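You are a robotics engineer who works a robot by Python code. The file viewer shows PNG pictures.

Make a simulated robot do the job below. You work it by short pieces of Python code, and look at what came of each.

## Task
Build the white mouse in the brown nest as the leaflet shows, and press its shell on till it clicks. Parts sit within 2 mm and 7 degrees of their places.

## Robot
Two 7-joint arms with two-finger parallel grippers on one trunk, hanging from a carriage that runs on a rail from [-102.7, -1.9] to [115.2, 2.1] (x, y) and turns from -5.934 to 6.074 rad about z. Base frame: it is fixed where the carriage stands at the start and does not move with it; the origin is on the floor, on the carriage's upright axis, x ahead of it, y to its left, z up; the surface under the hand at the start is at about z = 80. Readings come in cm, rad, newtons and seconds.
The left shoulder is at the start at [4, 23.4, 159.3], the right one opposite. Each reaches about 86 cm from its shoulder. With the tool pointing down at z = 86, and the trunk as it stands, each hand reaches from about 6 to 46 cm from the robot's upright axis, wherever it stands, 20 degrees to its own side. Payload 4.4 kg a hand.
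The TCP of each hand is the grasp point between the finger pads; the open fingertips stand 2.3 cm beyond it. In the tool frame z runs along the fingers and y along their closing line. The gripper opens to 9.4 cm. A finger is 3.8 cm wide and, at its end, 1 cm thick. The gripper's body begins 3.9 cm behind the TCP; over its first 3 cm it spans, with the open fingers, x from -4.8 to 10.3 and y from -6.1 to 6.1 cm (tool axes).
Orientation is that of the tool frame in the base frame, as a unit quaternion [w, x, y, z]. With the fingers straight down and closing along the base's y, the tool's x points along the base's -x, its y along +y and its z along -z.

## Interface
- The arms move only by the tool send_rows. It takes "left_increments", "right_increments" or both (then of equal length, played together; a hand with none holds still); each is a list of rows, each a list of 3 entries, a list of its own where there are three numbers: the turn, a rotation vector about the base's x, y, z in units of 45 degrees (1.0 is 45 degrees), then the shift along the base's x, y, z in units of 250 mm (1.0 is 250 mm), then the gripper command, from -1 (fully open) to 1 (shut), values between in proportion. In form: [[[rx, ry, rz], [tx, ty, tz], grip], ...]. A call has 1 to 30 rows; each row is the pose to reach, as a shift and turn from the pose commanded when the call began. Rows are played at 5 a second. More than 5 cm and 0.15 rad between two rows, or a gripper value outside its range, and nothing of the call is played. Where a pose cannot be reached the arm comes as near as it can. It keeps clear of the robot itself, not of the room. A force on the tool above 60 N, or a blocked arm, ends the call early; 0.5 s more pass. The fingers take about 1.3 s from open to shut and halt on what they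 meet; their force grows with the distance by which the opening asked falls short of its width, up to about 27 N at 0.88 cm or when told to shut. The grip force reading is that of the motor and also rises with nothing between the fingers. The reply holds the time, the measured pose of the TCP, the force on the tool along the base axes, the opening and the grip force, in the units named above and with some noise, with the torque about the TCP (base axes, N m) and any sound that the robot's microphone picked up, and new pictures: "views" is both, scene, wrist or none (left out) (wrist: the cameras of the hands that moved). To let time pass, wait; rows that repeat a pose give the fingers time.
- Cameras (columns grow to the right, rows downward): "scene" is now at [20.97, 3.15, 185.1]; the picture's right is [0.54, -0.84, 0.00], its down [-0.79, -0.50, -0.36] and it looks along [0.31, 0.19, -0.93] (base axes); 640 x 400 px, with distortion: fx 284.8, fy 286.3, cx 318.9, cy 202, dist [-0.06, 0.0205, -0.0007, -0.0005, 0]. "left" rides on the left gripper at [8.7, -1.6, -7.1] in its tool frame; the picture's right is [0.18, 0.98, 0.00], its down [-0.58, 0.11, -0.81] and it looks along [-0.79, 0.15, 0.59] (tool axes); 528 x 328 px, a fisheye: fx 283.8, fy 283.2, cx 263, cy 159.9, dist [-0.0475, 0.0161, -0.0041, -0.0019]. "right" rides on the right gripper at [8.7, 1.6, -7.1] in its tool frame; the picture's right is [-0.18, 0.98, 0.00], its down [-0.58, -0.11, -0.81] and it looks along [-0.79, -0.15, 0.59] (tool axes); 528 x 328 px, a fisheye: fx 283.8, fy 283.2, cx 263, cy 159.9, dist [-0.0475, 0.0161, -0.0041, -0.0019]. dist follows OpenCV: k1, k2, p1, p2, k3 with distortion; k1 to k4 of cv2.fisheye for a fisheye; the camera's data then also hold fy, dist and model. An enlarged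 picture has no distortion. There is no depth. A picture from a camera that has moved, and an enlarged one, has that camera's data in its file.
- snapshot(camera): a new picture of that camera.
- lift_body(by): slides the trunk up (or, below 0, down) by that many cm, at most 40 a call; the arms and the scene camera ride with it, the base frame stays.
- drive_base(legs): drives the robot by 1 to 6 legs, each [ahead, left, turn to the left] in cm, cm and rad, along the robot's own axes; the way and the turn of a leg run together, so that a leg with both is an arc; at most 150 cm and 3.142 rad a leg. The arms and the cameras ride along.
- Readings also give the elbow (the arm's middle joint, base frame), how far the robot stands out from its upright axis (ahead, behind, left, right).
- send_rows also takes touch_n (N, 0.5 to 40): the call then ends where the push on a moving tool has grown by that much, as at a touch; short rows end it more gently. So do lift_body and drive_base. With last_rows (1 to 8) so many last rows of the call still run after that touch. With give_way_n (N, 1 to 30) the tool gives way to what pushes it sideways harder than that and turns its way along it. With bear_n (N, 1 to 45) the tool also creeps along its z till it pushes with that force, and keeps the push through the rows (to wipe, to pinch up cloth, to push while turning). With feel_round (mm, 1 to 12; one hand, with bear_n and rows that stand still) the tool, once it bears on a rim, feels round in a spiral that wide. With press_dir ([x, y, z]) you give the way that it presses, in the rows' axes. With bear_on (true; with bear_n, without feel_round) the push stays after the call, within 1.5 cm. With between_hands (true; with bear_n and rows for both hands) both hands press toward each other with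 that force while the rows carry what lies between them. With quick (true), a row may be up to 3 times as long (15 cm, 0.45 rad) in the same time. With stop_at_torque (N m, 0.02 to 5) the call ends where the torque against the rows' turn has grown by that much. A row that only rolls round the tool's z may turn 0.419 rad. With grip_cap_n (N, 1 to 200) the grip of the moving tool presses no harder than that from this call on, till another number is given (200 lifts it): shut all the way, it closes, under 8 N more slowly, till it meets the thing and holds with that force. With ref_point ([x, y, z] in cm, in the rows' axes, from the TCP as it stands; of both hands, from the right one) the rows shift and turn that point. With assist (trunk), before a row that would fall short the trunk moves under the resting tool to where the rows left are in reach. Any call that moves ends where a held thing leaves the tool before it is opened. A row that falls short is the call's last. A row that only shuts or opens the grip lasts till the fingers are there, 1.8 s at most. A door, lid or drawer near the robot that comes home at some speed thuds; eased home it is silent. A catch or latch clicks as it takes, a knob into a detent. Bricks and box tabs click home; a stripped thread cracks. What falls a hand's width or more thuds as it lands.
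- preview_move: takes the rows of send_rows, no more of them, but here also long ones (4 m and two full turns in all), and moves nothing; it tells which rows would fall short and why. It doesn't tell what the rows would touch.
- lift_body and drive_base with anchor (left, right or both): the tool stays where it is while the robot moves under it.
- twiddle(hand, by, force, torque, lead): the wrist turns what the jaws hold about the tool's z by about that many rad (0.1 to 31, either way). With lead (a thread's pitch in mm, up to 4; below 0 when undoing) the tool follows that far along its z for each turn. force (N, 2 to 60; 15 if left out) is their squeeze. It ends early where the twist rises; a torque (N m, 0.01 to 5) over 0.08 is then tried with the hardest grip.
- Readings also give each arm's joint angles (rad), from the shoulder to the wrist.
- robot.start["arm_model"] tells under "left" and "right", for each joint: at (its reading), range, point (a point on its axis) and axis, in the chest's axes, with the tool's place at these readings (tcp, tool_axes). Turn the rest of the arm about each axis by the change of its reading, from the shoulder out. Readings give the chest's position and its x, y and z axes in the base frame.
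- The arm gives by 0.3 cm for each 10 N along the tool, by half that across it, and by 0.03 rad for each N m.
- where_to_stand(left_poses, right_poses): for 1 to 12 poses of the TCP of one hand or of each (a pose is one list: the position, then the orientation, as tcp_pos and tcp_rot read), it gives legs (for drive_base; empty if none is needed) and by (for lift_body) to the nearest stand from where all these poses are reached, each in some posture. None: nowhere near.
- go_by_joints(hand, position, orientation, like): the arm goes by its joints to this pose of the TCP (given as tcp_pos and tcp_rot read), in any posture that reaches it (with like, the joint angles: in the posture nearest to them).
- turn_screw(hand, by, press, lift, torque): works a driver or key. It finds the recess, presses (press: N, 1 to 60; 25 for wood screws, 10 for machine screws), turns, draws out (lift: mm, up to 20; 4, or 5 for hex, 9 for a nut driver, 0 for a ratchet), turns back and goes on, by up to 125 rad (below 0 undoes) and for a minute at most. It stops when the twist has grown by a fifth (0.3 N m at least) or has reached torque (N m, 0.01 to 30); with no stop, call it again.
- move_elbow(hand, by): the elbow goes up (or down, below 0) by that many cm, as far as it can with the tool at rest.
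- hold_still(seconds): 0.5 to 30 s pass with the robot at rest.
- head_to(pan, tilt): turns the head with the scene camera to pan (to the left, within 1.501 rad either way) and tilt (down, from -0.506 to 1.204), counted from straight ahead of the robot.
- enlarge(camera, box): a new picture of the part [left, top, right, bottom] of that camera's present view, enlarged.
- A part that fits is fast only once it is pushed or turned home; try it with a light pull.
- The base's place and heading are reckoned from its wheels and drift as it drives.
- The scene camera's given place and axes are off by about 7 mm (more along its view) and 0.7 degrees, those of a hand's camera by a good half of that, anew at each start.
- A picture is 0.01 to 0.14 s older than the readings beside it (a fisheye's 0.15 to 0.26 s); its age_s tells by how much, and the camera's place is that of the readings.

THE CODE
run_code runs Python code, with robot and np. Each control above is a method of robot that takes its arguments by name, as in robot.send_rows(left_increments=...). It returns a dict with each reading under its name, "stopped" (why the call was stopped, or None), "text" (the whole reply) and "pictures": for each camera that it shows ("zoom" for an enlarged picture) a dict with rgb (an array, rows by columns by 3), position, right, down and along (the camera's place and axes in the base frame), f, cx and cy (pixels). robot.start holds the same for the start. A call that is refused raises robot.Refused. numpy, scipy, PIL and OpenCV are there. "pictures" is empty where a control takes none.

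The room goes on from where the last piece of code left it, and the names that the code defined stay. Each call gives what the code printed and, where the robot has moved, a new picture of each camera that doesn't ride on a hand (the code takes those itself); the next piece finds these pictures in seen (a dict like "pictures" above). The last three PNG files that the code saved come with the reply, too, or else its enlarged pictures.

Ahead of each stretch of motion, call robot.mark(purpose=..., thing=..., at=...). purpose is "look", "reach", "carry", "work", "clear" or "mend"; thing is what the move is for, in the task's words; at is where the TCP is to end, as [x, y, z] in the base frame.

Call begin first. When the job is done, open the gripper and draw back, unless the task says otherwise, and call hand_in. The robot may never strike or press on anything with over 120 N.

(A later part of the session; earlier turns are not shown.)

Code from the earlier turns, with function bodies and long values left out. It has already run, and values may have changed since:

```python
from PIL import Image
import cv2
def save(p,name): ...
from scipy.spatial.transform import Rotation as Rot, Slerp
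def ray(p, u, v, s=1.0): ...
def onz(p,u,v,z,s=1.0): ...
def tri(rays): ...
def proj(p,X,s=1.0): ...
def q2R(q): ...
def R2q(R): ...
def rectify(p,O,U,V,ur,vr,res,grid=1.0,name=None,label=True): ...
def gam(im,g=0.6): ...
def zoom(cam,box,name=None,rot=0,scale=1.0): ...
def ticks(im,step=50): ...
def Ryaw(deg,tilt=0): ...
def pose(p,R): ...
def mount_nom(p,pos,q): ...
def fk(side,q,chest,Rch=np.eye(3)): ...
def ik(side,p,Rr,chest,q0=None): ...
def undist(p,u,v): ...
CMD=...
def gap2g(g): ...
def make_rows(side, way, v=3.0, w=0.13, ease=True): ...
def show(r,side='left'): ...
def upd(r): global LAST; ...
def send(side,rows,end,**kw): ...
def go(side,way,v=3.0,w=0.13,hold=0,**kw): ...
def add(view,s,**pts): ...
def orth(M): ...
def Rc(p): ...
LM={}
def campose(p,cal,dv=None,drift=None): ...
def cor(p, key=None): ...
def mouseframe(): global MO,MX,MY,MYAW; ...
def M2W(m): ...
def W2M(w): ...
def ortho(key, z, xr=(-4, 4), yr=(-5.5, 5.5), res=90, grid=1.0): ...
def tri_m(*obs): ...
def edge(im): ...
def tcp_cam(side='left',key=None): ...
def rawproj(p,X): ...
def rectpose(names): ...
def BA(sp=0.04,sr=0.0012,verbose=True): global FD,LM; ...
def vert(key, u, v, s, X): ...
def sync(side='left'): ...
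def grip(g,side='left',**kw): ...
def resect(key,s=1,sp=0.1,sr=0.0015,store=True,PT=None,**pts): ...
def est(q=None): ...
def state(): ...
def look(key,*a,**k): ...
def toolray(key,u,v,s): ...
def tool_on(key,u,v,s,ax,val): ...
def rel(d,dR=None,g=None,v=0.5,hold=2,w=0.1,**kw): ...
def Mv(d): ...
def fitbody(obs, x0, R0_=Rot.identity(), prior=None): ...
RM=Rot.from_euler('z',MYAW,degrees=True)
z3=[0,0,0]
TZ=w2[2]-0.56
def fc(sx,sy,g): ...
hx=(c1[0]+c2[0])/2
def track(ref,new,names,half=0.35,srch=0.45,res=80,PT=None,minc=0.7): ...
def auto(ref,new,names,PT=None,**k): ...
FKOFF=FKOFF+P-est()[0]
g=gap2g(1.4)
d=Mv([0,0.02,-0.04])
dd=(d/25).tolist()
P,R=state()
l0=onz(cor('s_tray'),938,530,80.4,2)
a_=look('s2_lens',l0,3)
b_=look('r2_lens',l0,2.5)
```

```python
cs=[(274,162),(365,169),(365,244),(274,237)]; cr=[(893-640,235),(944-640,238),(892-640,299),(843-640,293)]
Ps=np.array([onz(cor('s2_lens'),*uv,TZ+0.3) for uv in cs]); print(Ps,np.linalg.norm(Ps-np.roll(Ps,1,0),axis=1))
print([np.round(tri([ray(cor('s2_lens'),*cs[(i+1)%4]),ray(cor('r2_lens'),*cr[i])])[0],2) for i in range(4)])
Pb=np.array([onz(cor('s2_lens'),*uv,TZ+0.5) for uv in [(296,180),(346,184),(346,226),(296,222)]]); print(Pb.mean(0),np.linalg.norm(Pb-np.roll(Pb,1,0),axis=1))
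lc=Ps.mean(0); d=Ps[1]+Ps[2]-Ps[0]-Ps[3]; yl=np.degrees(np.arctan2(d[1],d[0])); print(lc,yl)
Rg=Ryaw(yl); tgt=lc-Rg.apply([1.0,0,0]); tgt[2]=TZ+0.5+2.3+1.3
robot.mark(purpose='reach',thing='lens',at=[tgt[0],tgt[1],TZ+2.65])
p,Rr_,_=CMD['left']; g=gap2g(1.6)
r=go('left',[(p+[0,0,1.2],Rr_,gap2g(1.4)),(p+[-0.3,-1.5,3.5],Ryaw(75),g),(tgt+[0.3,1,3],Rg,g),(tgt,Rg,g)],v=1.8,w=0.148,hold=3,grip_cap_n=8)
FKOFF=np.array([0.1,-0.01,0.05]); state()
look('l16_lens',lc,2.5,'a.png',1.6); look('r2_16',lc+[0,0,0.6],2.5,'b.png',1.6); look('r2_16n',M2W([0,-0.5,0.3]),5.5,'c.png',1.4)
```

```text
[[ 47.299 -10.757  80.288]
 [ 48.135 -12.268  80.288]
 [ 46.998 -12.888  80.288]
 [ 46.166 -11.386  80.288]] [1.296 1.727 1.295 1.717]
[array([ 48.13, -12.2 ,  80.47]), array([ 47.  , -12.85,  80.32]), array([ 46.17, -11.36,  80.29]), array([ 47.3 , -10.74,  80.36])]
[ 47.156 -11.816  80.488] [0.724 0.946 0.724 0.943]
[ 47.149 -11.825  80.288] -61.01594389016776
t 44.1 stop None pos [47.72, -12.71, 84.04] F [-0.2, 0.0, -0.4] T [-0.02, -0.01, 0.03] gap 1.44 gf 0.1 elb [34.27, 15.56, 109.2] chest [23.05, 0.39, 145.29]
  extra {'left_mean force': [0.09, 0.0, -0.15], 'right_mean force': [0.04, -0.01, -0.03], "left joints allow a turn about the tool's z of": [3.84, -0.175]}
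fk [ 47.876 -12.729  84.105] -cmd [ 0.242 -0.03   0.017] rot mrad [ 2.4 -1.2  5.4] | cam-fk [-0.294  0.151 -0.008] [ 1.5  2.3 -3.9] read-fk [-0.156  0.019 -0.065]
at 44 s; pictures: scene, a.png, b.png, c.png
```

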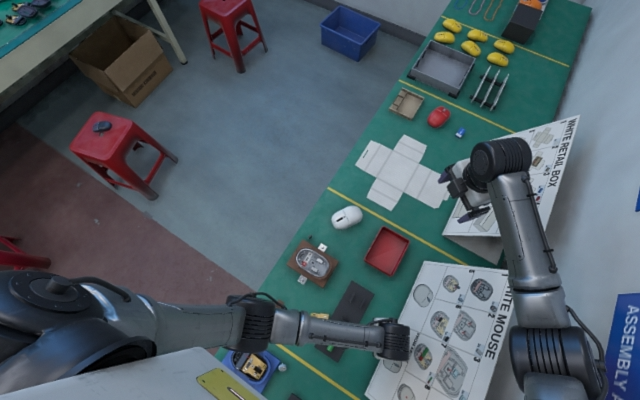

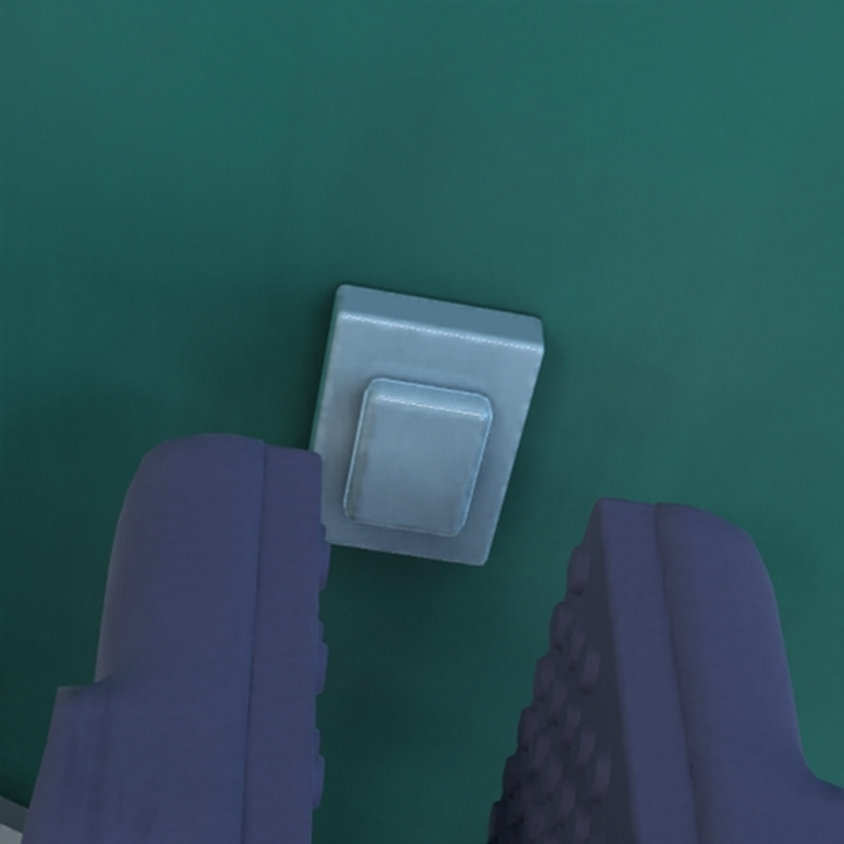

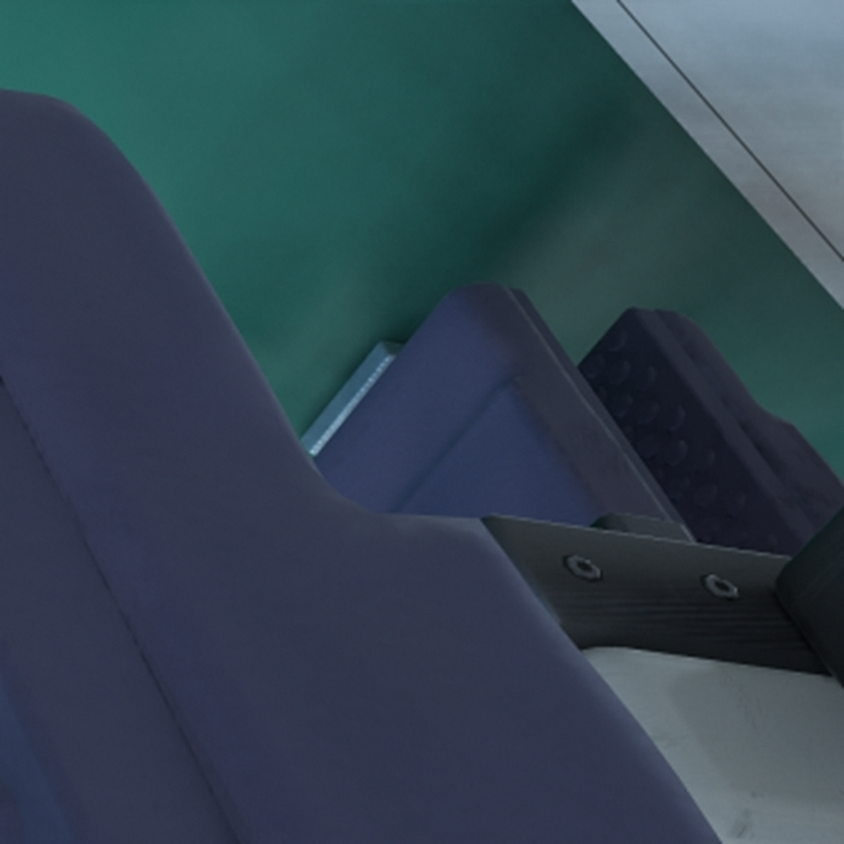

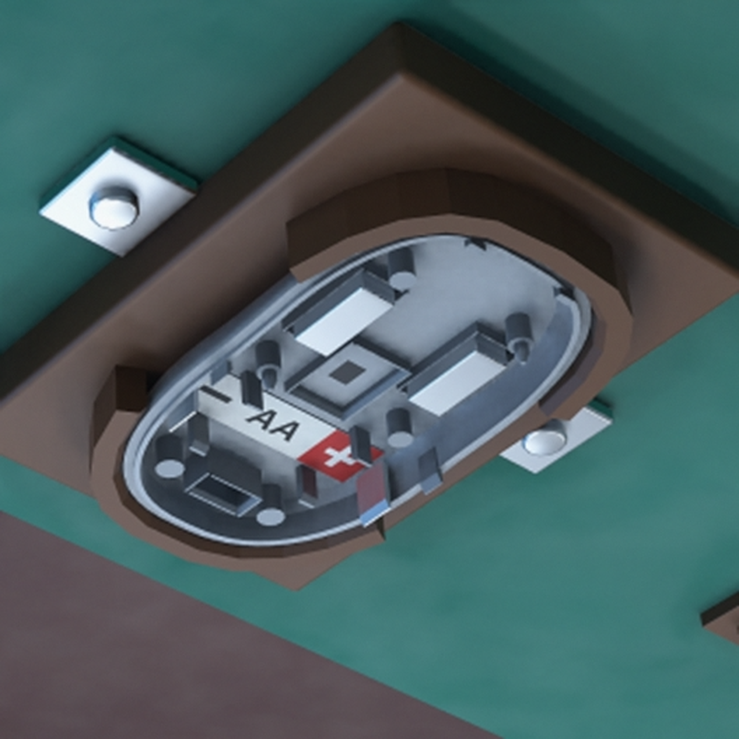

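```python
zt=84.08-TZ
b1,b2=tool_on('l16_lens',339,283,1.6,2,zt),tool_on('l16_lens',542,318,1.6,2,zt); print(b1,b2)
t1,t2=tool_on('l16_lens',338,312,1.6,0,b1[0]),tool_on('l16_lens',546,347,1.6,0,b2[0]); print(t1,t2)
t3=tool_on('l16_lens',485,566,1.6,2,t2[2]); print(t3)
e1,e2=tool_on('l16_lens',370,376,1.6,2,t2[2]),tool_on('l16_lens',491,395,1.6,2,t2[2]); print(e1,e2)
f1,f2=tool_on('l16_lens',369,395,1.6,0,e1[0]),tool_on('l16_lens',494,416,1.6,0,e2[0]); print(f1,f2,tool_on('l16_lens',460,539,1.6,2,f2[2]),tool_on('l16_lens',343,518,1.6,2,f2[2]))
```

```text
[ 1.814 -0.728  4.092] [1.813 0.562 4.092]
[ 1.814 -0.728  3.775] [1.813 0.573 3.779]
[0.114 0.565 3.779]
[ 1.417 -0.462  3.779] [1.423 0.312 3.779]
[ 1.417 -0.467  3.576] [1.423 0.325 3.56 ] [0.468 0.309 3.56 ] [ 0.493 -0.482  3.56 ]
at 44 s; pictures: none, as the robot has not moved
```

```python
FKOFF=FKOFF+np.array([-0.17,0.05,-0.025]); Pa,Ra=est()
d=Rg.apply([0,-0.08,1.40]); g=gap2g(1.1)
r=rel(d,g=g,v=0.3,hold=3)
P,R=state(); mv=Ra.inv().apply(P-Pa); print('moved',mv)
look('l17_lens',lc,2.2,'a.png',1.4)
```

```text
t 46.0 stop None pos [47.53, -12.74, 82.57] F [-0.1, -0.1, 2.2] T [-0.01, 0.0, 0.0] gap 1.12 gf 0.0 elb [34.16, 15.26, 109.63] chest [23.05, 0.39, 145.29]
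  extra {'left_mean force': [-0.68, 0.39, 1.94], 'right_mean force': [-0.03, 0.15, -0.31], "left joints allow a turn about the tool's z of": [3.84, 0.0]}
fk [ 47.465 -12.692  82.595] -cmd [-0.099  0.047 -0.093] rot mrad [ 4.8 -0.8  5.7] | cam-fk [ 0.105 -0.163  0.074] [ 0.   0.6 -3.1] read-fk [ 0.065 -0.048 -0.025]
moved [ 0.105 -0.22   1.485]
at 46 s; pictures: scene, a.png
```

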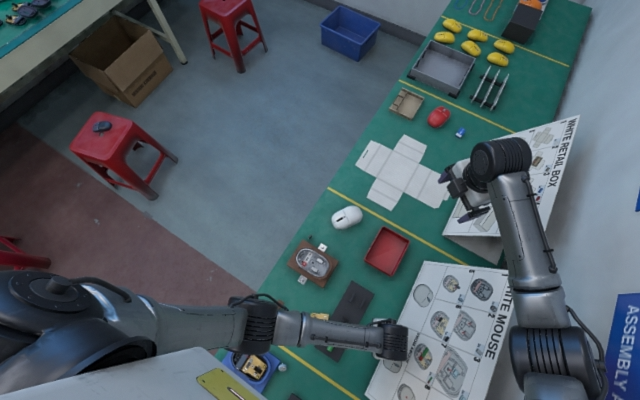

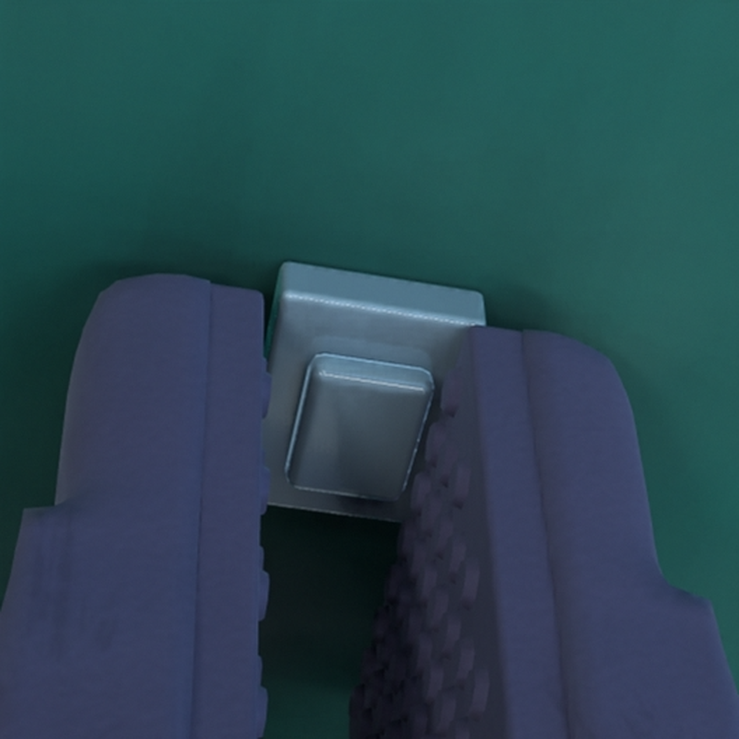

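```python
print(tool_on('l17_lens',281,290,1.4,2,2.3),tool_on('l17_lens',487,322,1.4,2,2.3))
d=Rg.apply([0,0.07,-0.08]); dd=(d/25).tolist()
r=send('left',[[z3,dd,g],[z3,dd,g],[z3,dd,1.0],[z3,dd,1.0]],[CMD['left'][0]+d,CMD['left'][1],1.0],grip_cap_n=8)
P,R=state()
look('l18_lens',lc,2.2,'a.png',1.4)
```

```text
[ 1.884 -0.542  2.3  ] [1.889 0.745 2.3  ]
t 47.4 stop None pos [47.56, -12.63, 82.74] F [0.1, 0.5, -0.1] T [0.03, 0.03, 0.0] gap 0.71 gf 20.6 elb [34.12, 15.34, 109.31] chest [23.05, 0.39, 145.29]
  extra {'left_mean force': [0.02, -0.1, 0.68], 'right_mean force': [-0.12, 0.07, 0.05], "left joints allow a turn about the tool's z of": [3.84, 0.0]}
fk [ 47.595 -12.644  82.661] -cmd [-0.03   0.06  -0.108] rot mrad [-2.1 -6.1  3.8] | cam-fk [-0.007  0.     0.097] [ 0.8  1.  -2.2] read-fk [-0.035  0.014  0.079]
at 47 s; pictures: scene, a.png
```

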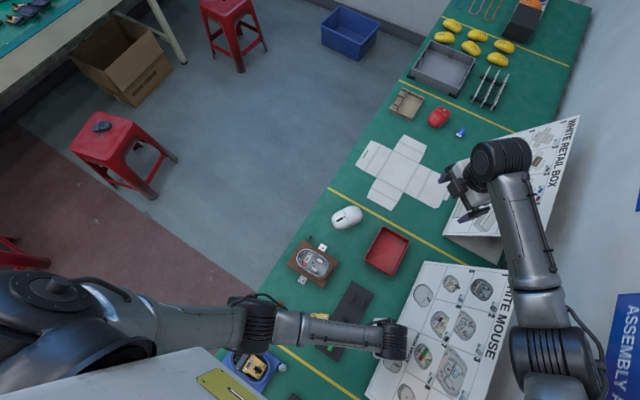

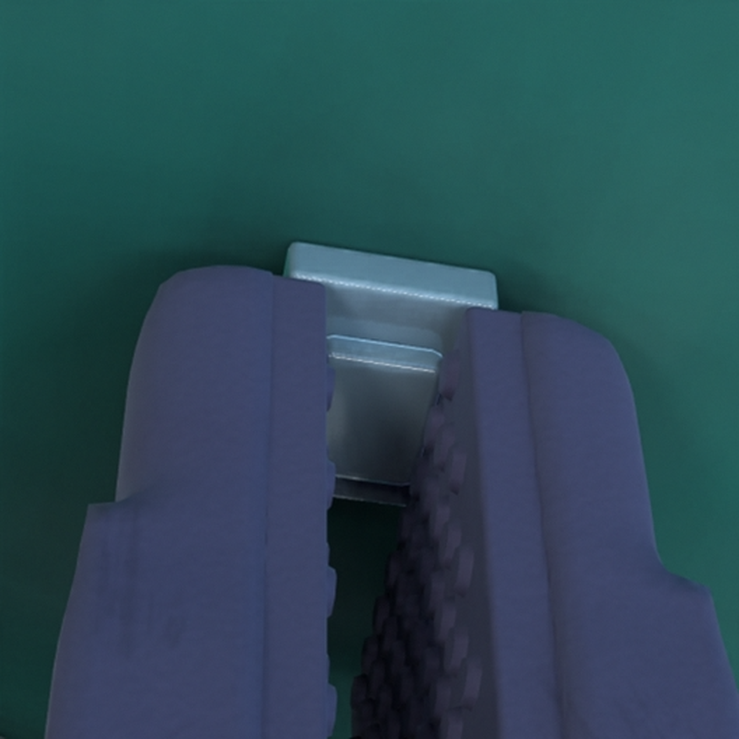

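```python
print(tool_on('l18_lens',283,271,1.4,2,2.36),tool_on('l18_lens',498,304,1.4,2,2.36))
Rp=Ryaw(MYAW-90-0.2); tgt=M2W([0,-0.12,1.6+2.3])-Rp.apply([1.05,0,0])
robot.mark(purpose='carry',thing='lens',at=[tgt[0],tgt[1],MO[2]+2.95])
p,Rr_,_=CMD['left']
r=go('left',[(p+[0,0,1.5],Rr_,1),(p+[0.3,1,4.2],Rr_,1),(tgt+[0,-0.3,1.2],Rp,1),(tgt,Rp,1)],v=1.8,hold=3)
FKOFF=np.array([0.1,-0.01,0.03]); state()
look('l19_n',M2W([0,0,0]),4.2,'a.png')
P,R=auto('l6_n','l19_n',['sBR','sBL','plus','minus','rF','rB','postBR','pinBL'],half=0.3)
print(W2M(P),(R*Ryaw(MYAW-90).inv()).as_rotvec()*1e3,'fk err',P-est()[0])
```

```text
[ 1.848 -0.693  2.36 ] [1.855 0.631 2.36 ]
t 51.9 stop None pos [54.89, 13.51, 85.58] F [-1.0, 0.1, 0.1] T [-0.01, 0.01, -0.01] gap 0.71 gf 20.6 elb [37.16, 38.76, 112.57] chest [23.05, 0.39, 145.28]
  extra {'left_mean force': [-0.26, -0.15, -0.25], 'right_mean force': [0.24, 0.15, 0.05], "left joints allow a turn about the tool's z of": [3.316, -3.316]}
fk [54.998 13.526 85.504] -cmd [-0.016  0.16  -0.141] rot mrad [-2.9 -3.7  6.2] | cam-fk [-0.141 -0.016  0.112] [-0.1 -1.6 -4.2] read-fk [-0.108 -0.016  0.076]
lost sBL 0.67
lost pinBL 0.65
l19_n dv [ 0.069 -0.005  0.003] [-1.259 -0.373 -0.706] sd [0.019 0.023 0.034] res [-2.   7.3  1.2 -1.1 -1.7 -1.6  0.8 -1.5  0.4 -0.9  1.3 -1.7]
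[-0.092 -1.039  3.887] [-4.32  -5.74  -2.212] fk err [-0.075 -0.031  0.127]
at 52 s; pictures: scene, a.png
```

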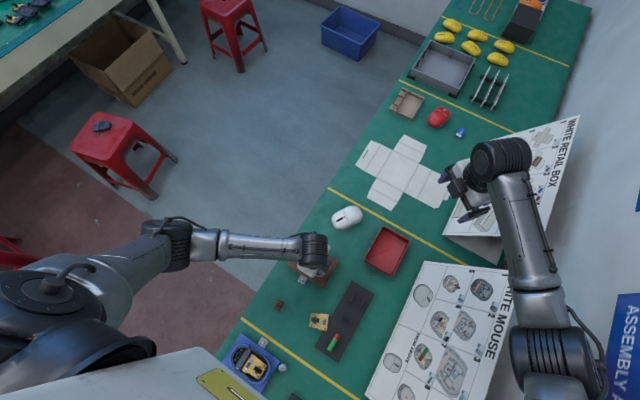

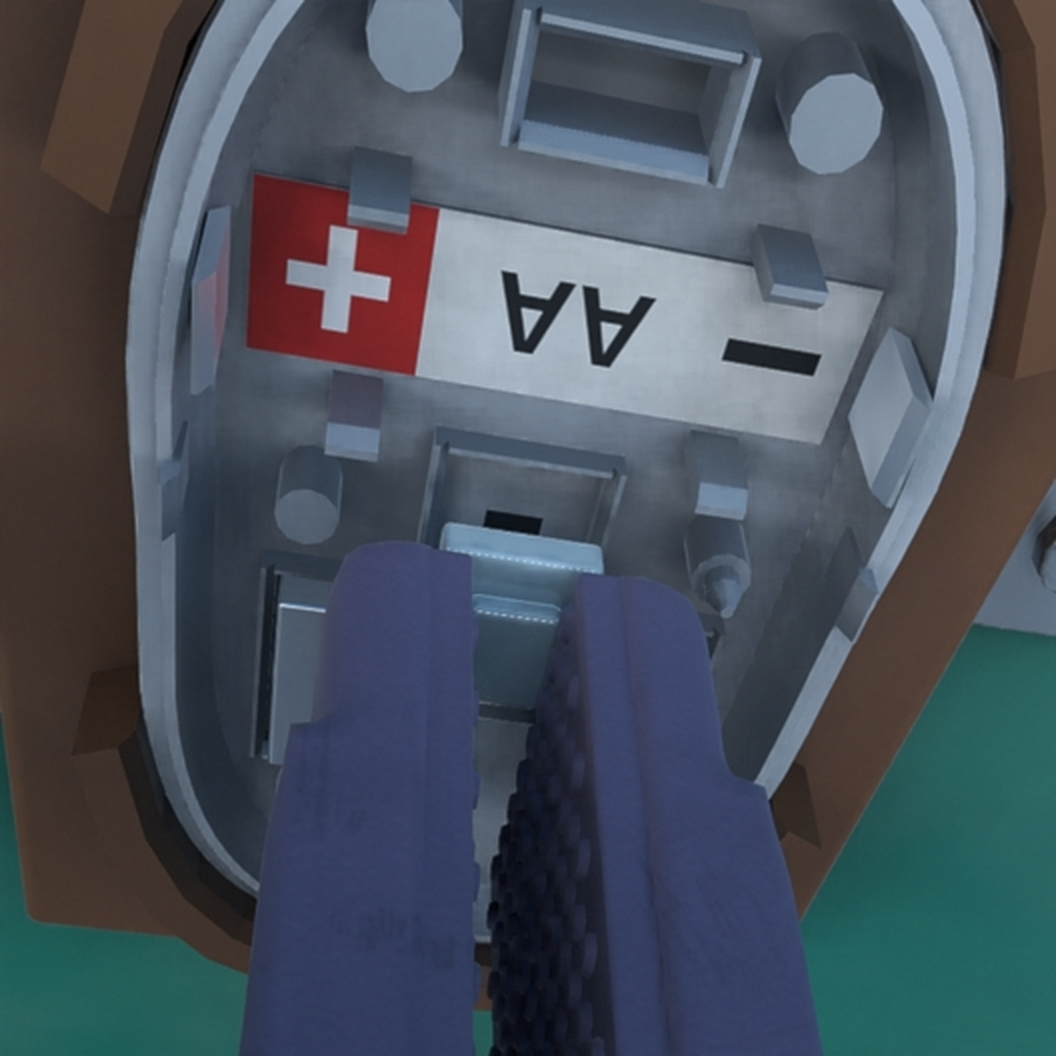

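```python
pts=dict(sBR=(486,510),sBL=(543,518),plus=(338,280),minus=(771,357),rB=(439,208),rF=(415,376),postBR=(306,516),pinBL=(726,612),bossL=(835,123),nBR=(40,170),nFR=(72,754),nFL=(820,848))
P,R=resect('l19_n',2,**pts); add('l19_n',2,**pts)
c1,c2=tool_on('l19_n',438,546,2,2,2.36),tool_on('l19_n',604,571,2,2,2.36); print(c1,c2,tool_on('l19_n',505,720,2,2,2.36))
hl=np.array([(c1[0]+c2[0])/2-0.85,(c1[1]+c2[1])/2,2.67]); m=W2M(P+R.apply(hl)); print(W2M(P),'lens',m)
FKOFF=FKOFF+P-est()[0]
d=np.array([-0.01,-0.12,0])-m; d[2]=0.78+2.3-W2M(P)[2]; print(d)
r=rel(Mv(d),v=0.25,hold=3)
P,R=state(); print('fk lens',W2M(P+R.apply(hl)))
look('l20_n',M2W([0,0.3,0]),4,'a.png',1.4)
P,R=auto('l19_n','l20_n',['plus','minus','rF','rB','postBR','bossL','nBR','nFR'],half=0.3)
print(W2M(P),'lens',W2M(P+R.apply(hl)))
```

```text
l19_n dv [ 0.089 -0.039 -0.071] [-0.056 -0.279 -0.967] sd [0.017 0.015 0.018] res [-0.4  0.1 -1.1  0.1  0.4 -0.  -0.   0.5 -1.2  0.5 -0.9 -0.7 -0.2 -0.   0.3  0.9  0.6  0.7  1.6 -1.4 -0.1  0.3  1.1 -1.1]
[ 1.841 -0.701  2.36 ] [1.853 0.633 2.36 ] [0.177 0.164 2.36 ]
[-0.076 -1.066  3.802] lens [-0.092 -0.077  1.128]
[ 0.082 -0.043 -0.722]
t 53.4 stop None pos [55.07, 13.34, 84.86] F [0.6, 0.1, 0.7] T [-0.01, -0.02, 0.01] gap 0.71 gf 20.8 elb [37.32, 38.58, 112.3] chest [23.05, 0.39, 145.28]
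  extra {'left_mean force': [-0.56, 0.1, 0.32], 'right_mean force': [-0.31, 0.01, -0.13], "left joints allow a turn about the tool's z of": [3.316, -3.316]}
fk [54.975 13.416 84.861] -cmd [-0.122  0.091 -0.062] rot mrad [-1.7 -4.2  3.5] | cam-fk [ 0.052 -0.172 -0.031] [-1.1  0.8 -1. ] read-fk [ 0.095 -0.076 -0.001]
fk lens [-0.064 -0.128  0.444]
l20_n dv [-0.026  0.187  0.082] [ 0.603 -1.784 -0.883] sd [0.017 0.015 0.019] res [ 0.8  0.8  0.6  0.8  0.5  0.5  0.5  0.8  1.   0.1 -1.   1.2 -3.3 -3.2  1.6 -0.9]
[-0.009 -1.103  3.166] lens [-0.028 -0.113  0.493]
at 53 s; pictures: scene, a.png
```

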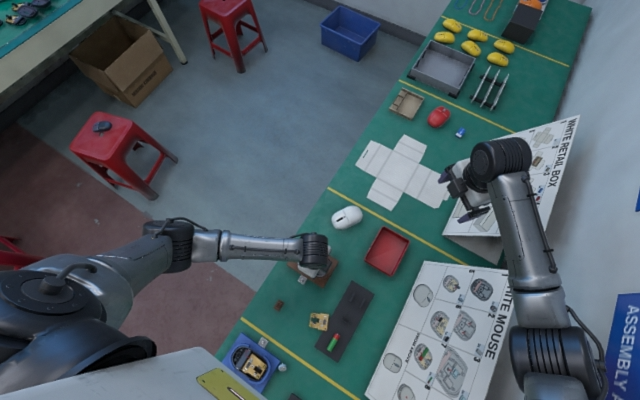

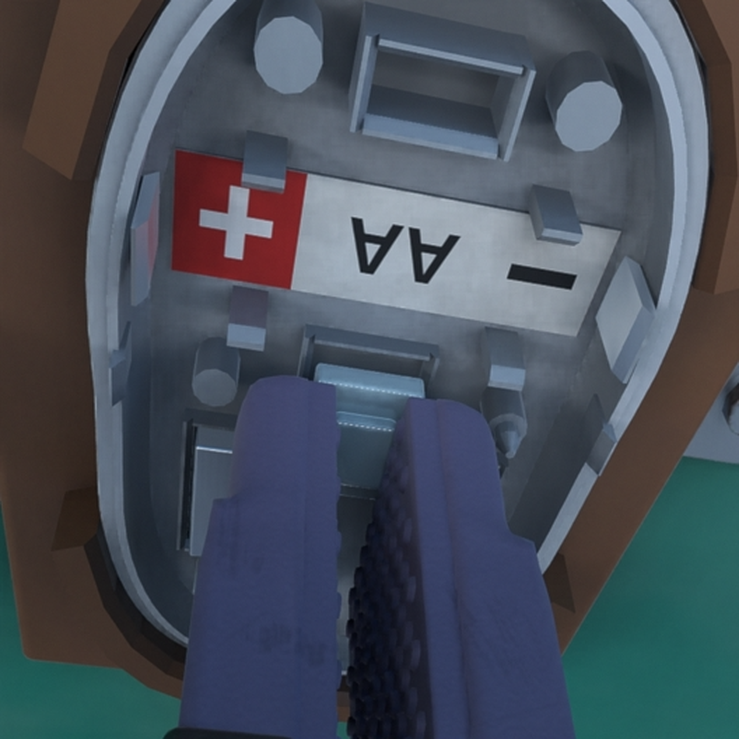

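```python
r=rel(Mv([0.03,0,-0.2]),v=0.1,hold=2,grip_cap_n=3)
P,R=state(); m=W2M(P+R.apply(hl)); print('fk lens',m)
if abs(m[0]+0.02)<0.09 and abs(m[1]+0.12)<0.09:
    robot.mark(purpose='clear',thing='lens',at=(P+[0,0,2]).tolist())
    g=gap2g(1.1); r=send('left',[[z3,z3,g]]*2,[CMD['left'][0],CMD['left'][1],g])
look('l21_n',M2W([0,0,0]),2.5,'a.png',1.4)
```

```text
t 54.7 stop None pos [55.0, 13.27, 84.86] F [-0.2, 0.4, -0.6] T [-0.01, -0.01, -0.02] gap 0.71 gf 20.4 elb [37.18, 38.22, 112.13] chest [23.05, 0.39, 145.28]
  extra {'left_mean force': [0.06, -0.33, 0.2], 'right_mean force': [0.48, 0.06, -0.12], "left joints allow a turn about the tool's z of": [3.316, -3.316]}
fk [55.019 13.405 84.7  ] -cmd [-0.107  0.079 -0.024] rot mrad [-0.4 -4.7  5.1] | cam-fk [-0.022 -0.118  0.039] [-1.9 -0.  -2.6] read-fk [-0.019 -0.135  0.16 ]
fk lens [-0.02  -0.136  0.284]
t 55.5 stop None pos [55.06, 13.21, 84.58] F [0.4, 0.6, -0.5] T [0.01, 0.07, 0.06] gap 1.03 gf 0.2 elb [37.11, 38.29, 111.99] chest [23.04, 0.39, 145.28]
  extra {'left_mean force': [-0.27, 0.22, 0.11], 'right_mean force': [0.08, 0.01, 0.0], "left joints allow a turn about the tool's z of": [3.316, -3.316]}
at 56 s; pictures: scene, a.png
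```

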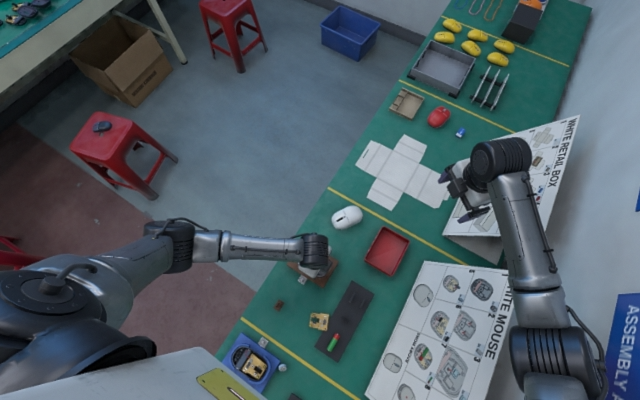

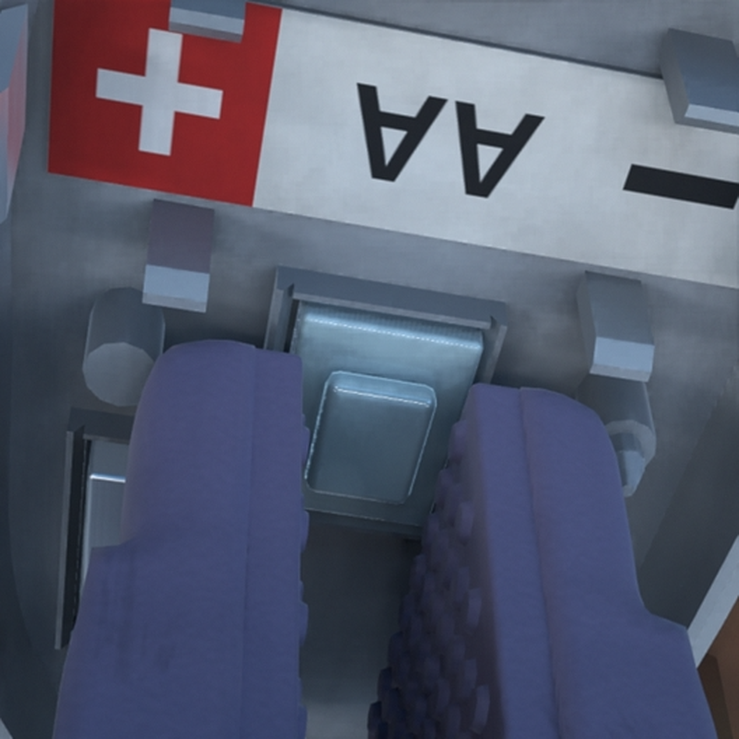

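```python
rp=dict(hBL=(274,478),hFR=(520,354),swL=(371,262),swR=(529,304),cBL=(243,497),cBR=(484,563),cMR=(526,438),cML=(293,376),btn=(401,414))
sp_=dict(hFR=(391,180),hBL=(595,420),swR=(348,170),swL=(324,361),cBR=(651,176),cBL=(626,452),cMR=(493,156),cML=(465,431),btn=(510,290))
PB={}
for k in rp:
    PB[k],e=tri([ray(cor('r_pcb'),791-rp[k][0],791-rp[k][1],1.5),ray(cor('s_pcb'),*sp_[k],1.5)]); print(k,PB[k],np.round(e[0],3))
look('s2_pcb',PB['btn'],4,'a.png',1.6); look('r2_pcb',PB['btn'],4,'b.png',1.6)
```

```text
hBL [41.078  1.008 80.799] 0.001
hFR [42.705  5.697 80.288] 0.005
swL [39.529  5.099 80.847] 0.005
swR [42.371  6.35  80.752] 0.007
cBL [40.915  0.374 80.863] 0.03
cBR [44.951  2.213 80.718] 0.016
cMR [43.91   4.504 80.401] 0.001
cML [39.859  2.661 80.555] 0.011
btn [42.087  3.193 80.985] 0.017
at 56 s; pictures: a.png, b.png
```

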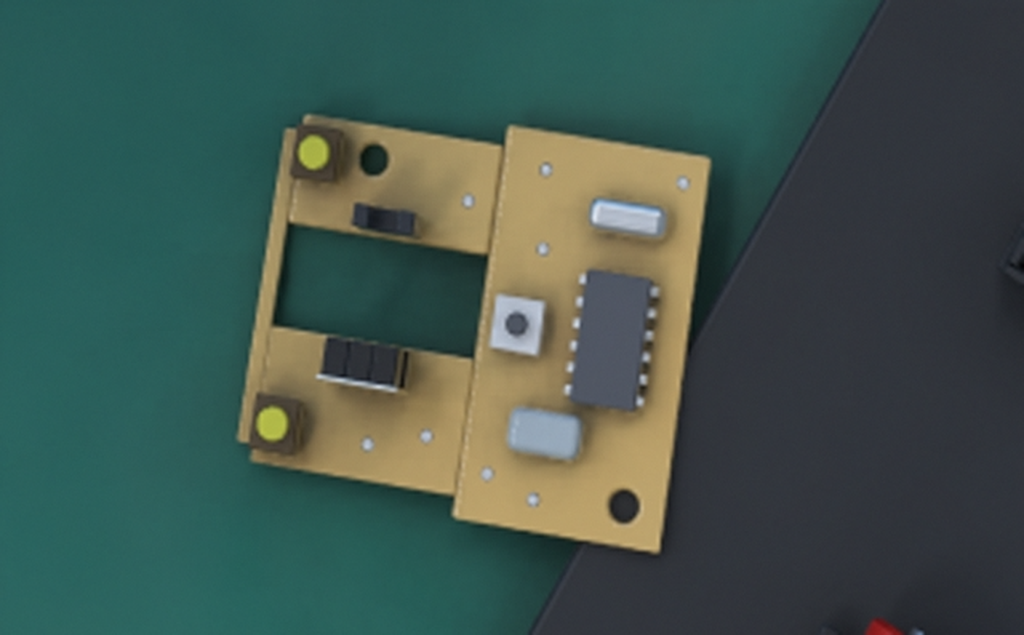

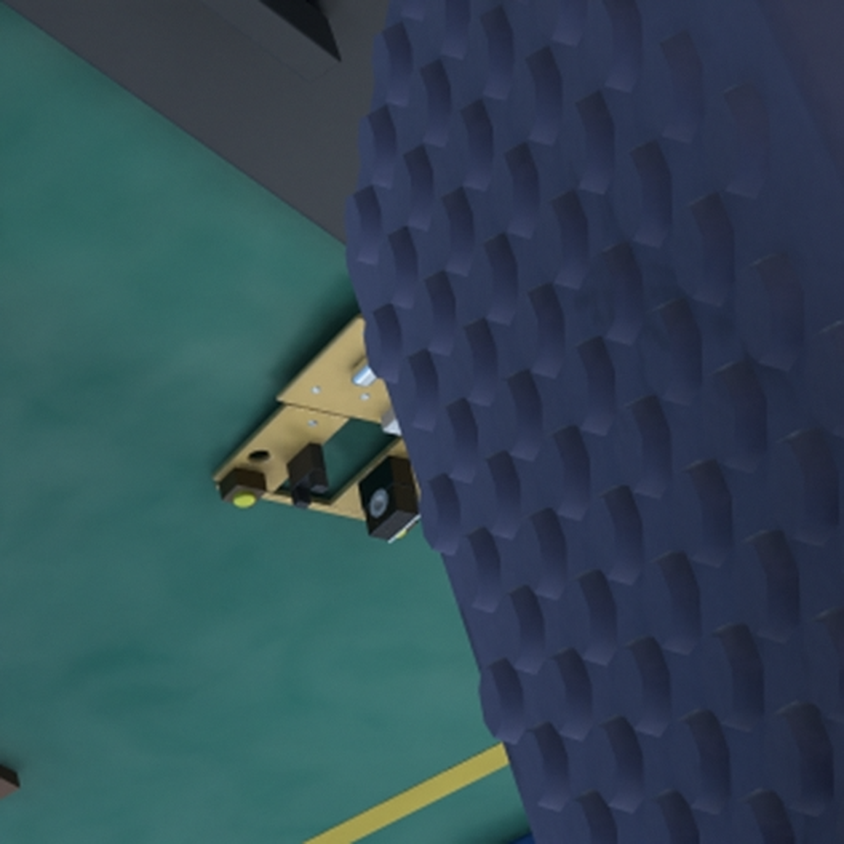

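```python
def pcbframe(PB):
    Q=np.array([PB[k] for k in ('hBL','hFR','cBL','cBR','cMR','cML') if k in PB]); n=np.linalg.svd(Q-Q.mean(0))[2][2]; n*=np.sign(n[2])
    d=PB['hBL']-PB['hFR']; d-=n*(d@n); d/=np.linalg.norm(d)
    hb,hf=W2M(LM['pinBL']),W2M(LM['pinFR']); m=hb-hf; m[2]=0; m/=np.linalg.norm(m)
    R=Rot.from_matrix(np.stack([d,np.cross(n,d),n],1)@np.stack([m,np.cross([0,0,1],m),[0,0,1]],1).T)
    c=(PB['hBL']+PB['hFR'])/2; c-=n*((c-Q.mean(0))@n); mc=(hb+hf)/2; mc[2]=0
    return c-R.apply(mc),R
Op,Rpc=pcbframe(PB); print(Op,Rpc.as_euler('xyz',degrees=True))
for k in PB: print(k,Rpc.inv().apply(PB[k]-Op))
def trip(a,b): return Rpc.inv().apply(tri([ray(cor('r_pcb'),791-a[0],791-a[1],1.5),ray(cor('s_pcb'),*b,1.5)])[0]-Op)
print('enc top rear inner',trip((398,322),(428,298)),'front inner',trip((414,281),(369,292)),'rear outer',trip((375,315),(424,329)),'fork top rear outer',trip((479,350),(432,206)),'front outer',trip((492,313),(386,202)))
Rg=Rpc*Ryaw(90); tgt=Op+Rpc.apply([0,-1.85,2.3+0.65+2.6])
robot.mark(purpose='reach',thing='circuit board',at=(Op+Rpc.apply([0,-1.85,2.95])).tolist())
p,Rr_,g0=CMD['left']; g=gap2g(5.0)
r=go('left',[(p+[0,0,1.6],Rr_,g0),(p+[-1,-0.8,3.2],Rr_,g),(tgt+[0.5,0.4,1.3],Rg,g),(tgt,Rg,g)],v=1.6,hold=3,grip_cap_n=12)
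FKOFF=np.array([0.05,-0.03,0.06]); state()
look('l22_pcb',Op+Rpc.apply([0,-1.7,0.3]),3.9,'a.png',2.2); look('r2_22',M2W([0,-0.5,0.3]),5,'b.png',1.6)
```

```text
[42.6    2.001 80.698] [   6.56    -1.794 -156.194]
hBL [1.795 0.297 0.011]
hFR [-1.6   -3.358  0.024]
swL [ 1.563 -4.036  0.565]
swR [-1.544 -4.033  0.567]
cBL [2.202 0.814 0.003]
cBR [-2.235  0.76   0.003]
cMR [-2.217 -1.776 -0.025]
cML [ 2.236 -1.723 -0.016]
btn [-0.003 -1.257  0.433]
enc top rear inner [ 0.485 -2.489  1.22 ] front inner [ 0.506 -3.427  1.182] rear outer [ 0.957 -2.508  1.192] fork top rear outer [-1.047 -2.604  0.902] front outer [-1.023 -3.35   0.964]
t 59.0 stop None pos [41.53, 4.29, 85.89] F [0.0, -0.3, -0.3] T [0.02, 0.01, 0.01] gap 5.04 gf 0.0 elb [27.08, 34.73, 109.59] chest [23.05, 0.39, 145.28]
  extra {'left_mean force': [0.27, 0.03, -0.21], 'right_mean force': [0.38, -0.08, 0.25], "left joints allow a turn about the tool's z of": [4.189, -2.269]}
fk [41.792  4.219 85.918] -cmd [ 0.038 -0.11  -0.08 ] rot mrad [ 0.1 -3.   6. ] | cam-fk [-0.082  0.04  -0.048] [ 0.6  1.4 -3.5] read-fk [-0.262  0.071 -0.028]
at 59 s; pictures: scene, a.png, b.png
```

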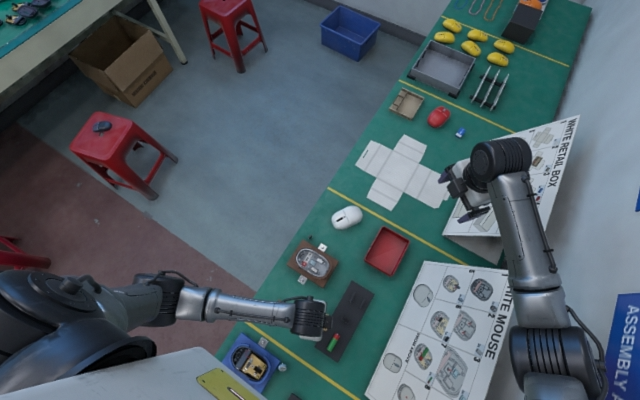

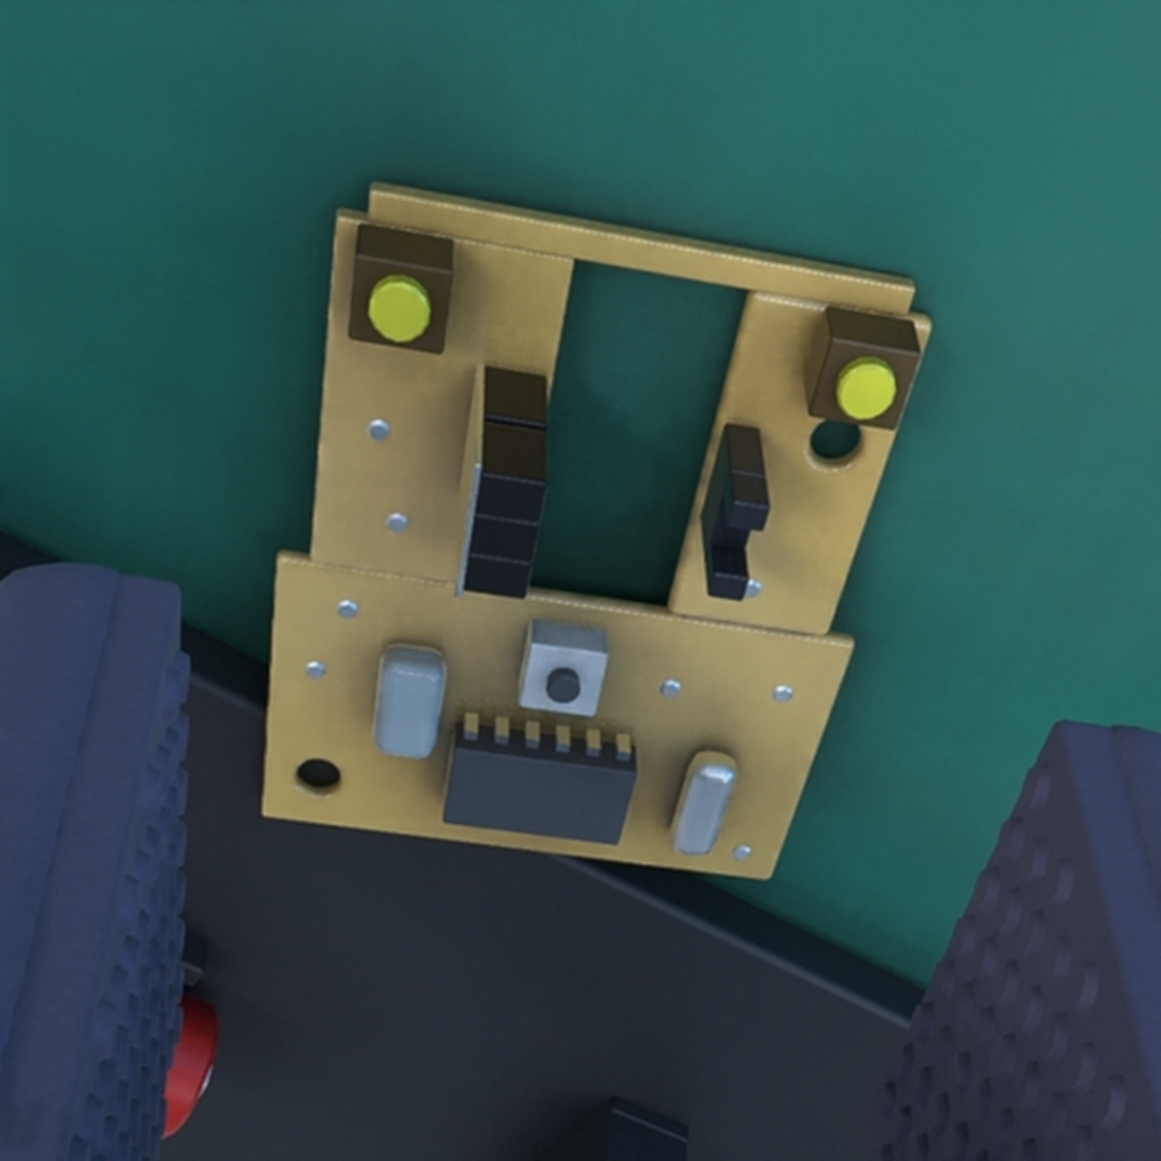

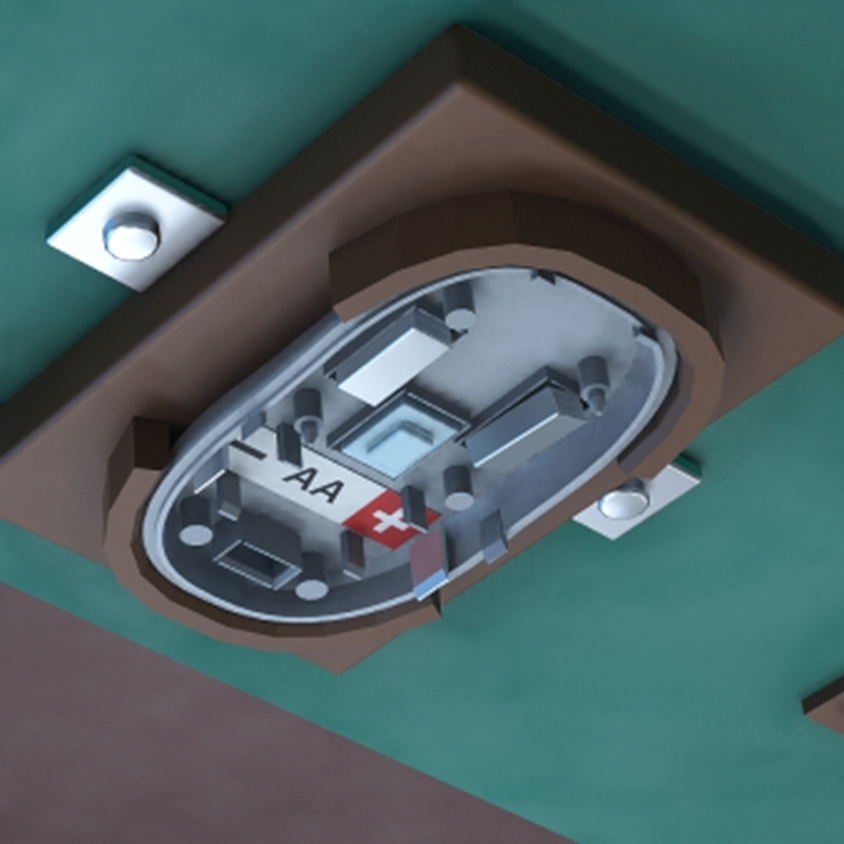

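```python
look('r3_w',M2W([-0.8,-1.2,0.3]),2.8,'a.png',1.8); look('s3_w',M2W([0,-0.8,0.3]),3.2,'b.png',2.0)
```

```text
at 59 s; pictures: a.png, b.png
```

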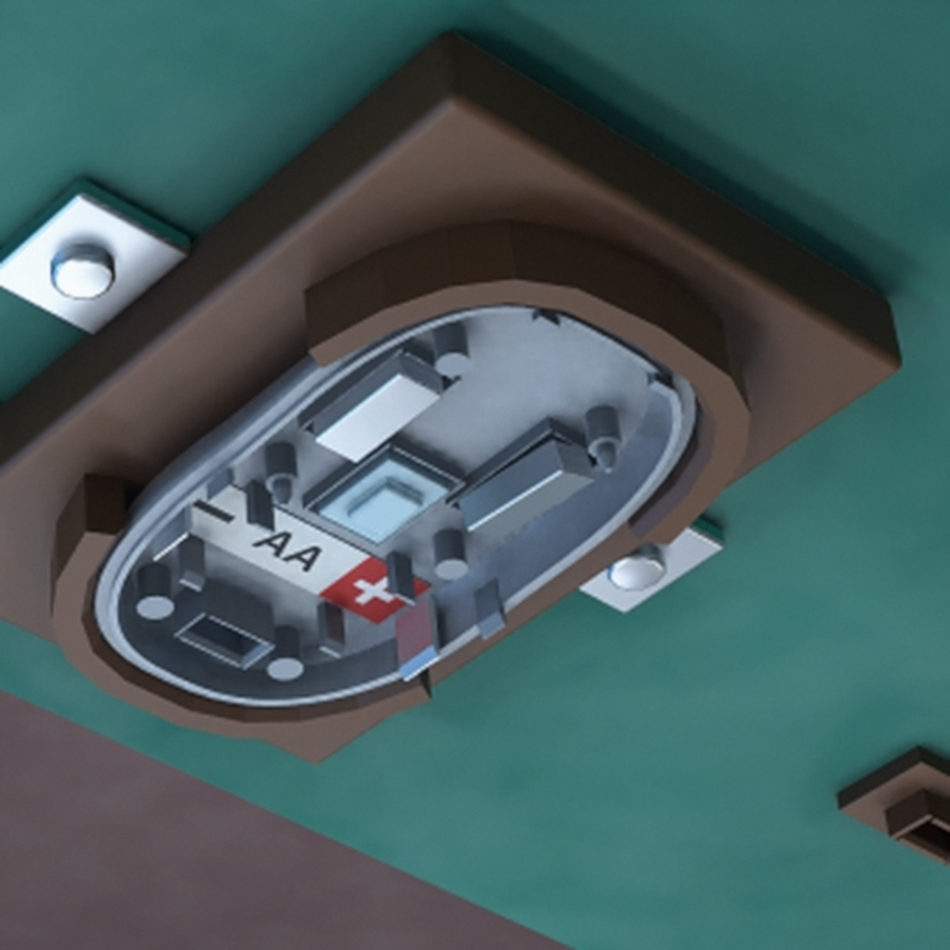

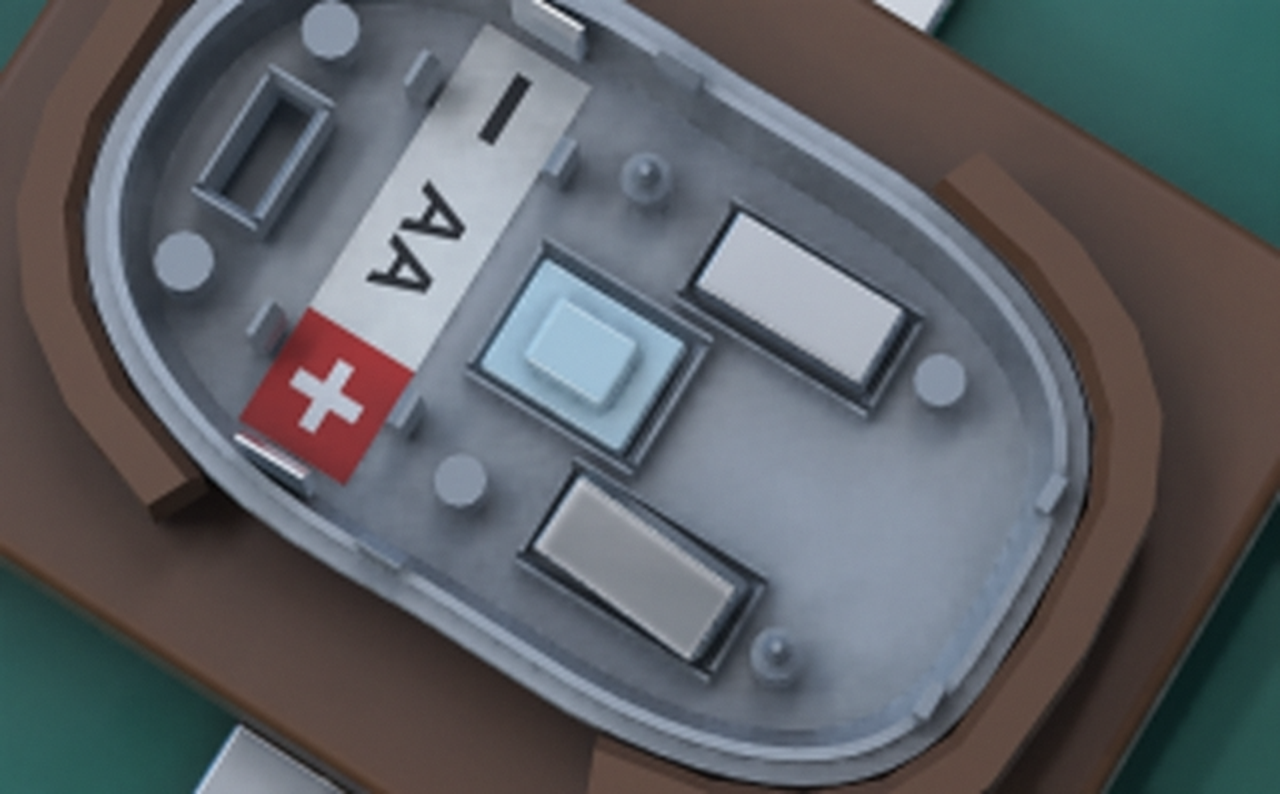

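```python
auto('r2_nest','r3_w',['plus','minus','bossL','bossR','postBR','postFL','tRF','tLF','nFL'],half=0.4)
auto('s2_nest','s3_w',['plus','minus','bossR','postBR','postFL','rB','dRF'],half=0.4)
a,b,h=0.425,0.98,0.28
ob=[('r3_w',1.8,l,uv) for l,uv in [((a,b,h),(466,529)),((a,-b,h),(563,472)),((-a,-b,h),(594,479)),((a,-b,-h),(551,440))]]+[('s3_w',2,l,uv) for l,uv in [((a,b,h),(581,477)),((a,-b,h),(737,590)),((-a,-b,h),(692,662)),((-a,b,h),(533,547))]]
pw,Rw=fitbody(ob,M2W([-1.54,-1.72,0.4]),RM); print(W2M(pw),(RM.inv()*Rw).as_euler('xyz',degrees=True))
for sx in(-1,1):
    for sy in(-1,1): print(sx,sy,W2M(pw+Rw.apply([sx*a,sy*b,-h])),W2M(pw+Rw.apply([sx*a,sy*b,h])))
for uv1,uv2 in [((402,372),(906,318)),((441,394),(863,389)),((355,463),(692,280)),((314,439),(738,210))]: print('w1 top',tri_m(('r3_w',*uv1,1.8),('s3_w',*uv2,2)))
```

```text
r3_w dv [-0.111  0.002 -0.027] [-1.117 -0.203 -0.859] sd [0.056 0.061 0.069] res [-0.9  0.   0.6 -0.4 -0.2 -0.7 -1.1 -0.3 -0.5  0.   1.3  0.6  0.1 -0.5  0.4  0.7  0.2  0.5]
s3_w dv [0.001 0.009 0.01 ] [ 0.54   0.107 -2.593] sd [0.08  0.08  0.087] res [-0.2 -0.7  0.6  0.1  0.2 -0.8 -0.7 -0.   0.   1.8 -0.2  0.   0.2 -0.5]
res [ 1.2 -0.  -0.1 -0.4  0.8 -0.1  0.6 -0.2 -0.7 -0.3 -0.4 -0.2 -0.5 -1.   0.8 -0.3]
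[-1.534 -1.717  0.394] [ -1.372 -19.438  -3.493]
-1 -1 [-1.909 -2.682  0.011] [-2.094 -2.657  0.539]
-1 1 [-1.774 -0.727 -0.034] [-1.959 -0.703  0.494]
1 -1 [-1.109 -2.731  0.293] [-1.294 -2.706  0.821]
1 1 [-0.974 -0.776  0.249] [-1.159 -0.751  0.777]
w1 top (array([ 1.997, -2.698,  0.52 ]), array([0.029, 0.029]))
w1 top (array([ 1.162, -2.684,  0.502]), array([0.044, 0.044]))
w1 top (array([ 1.152, -0.659,  0.537]), array([0.014, 0.014]))
w1 top (array([ 2.016, -0.68 ,  0.505]), array([0.013, 0.013]))
at 59 s; pictures: none, as the robot has not moved
```

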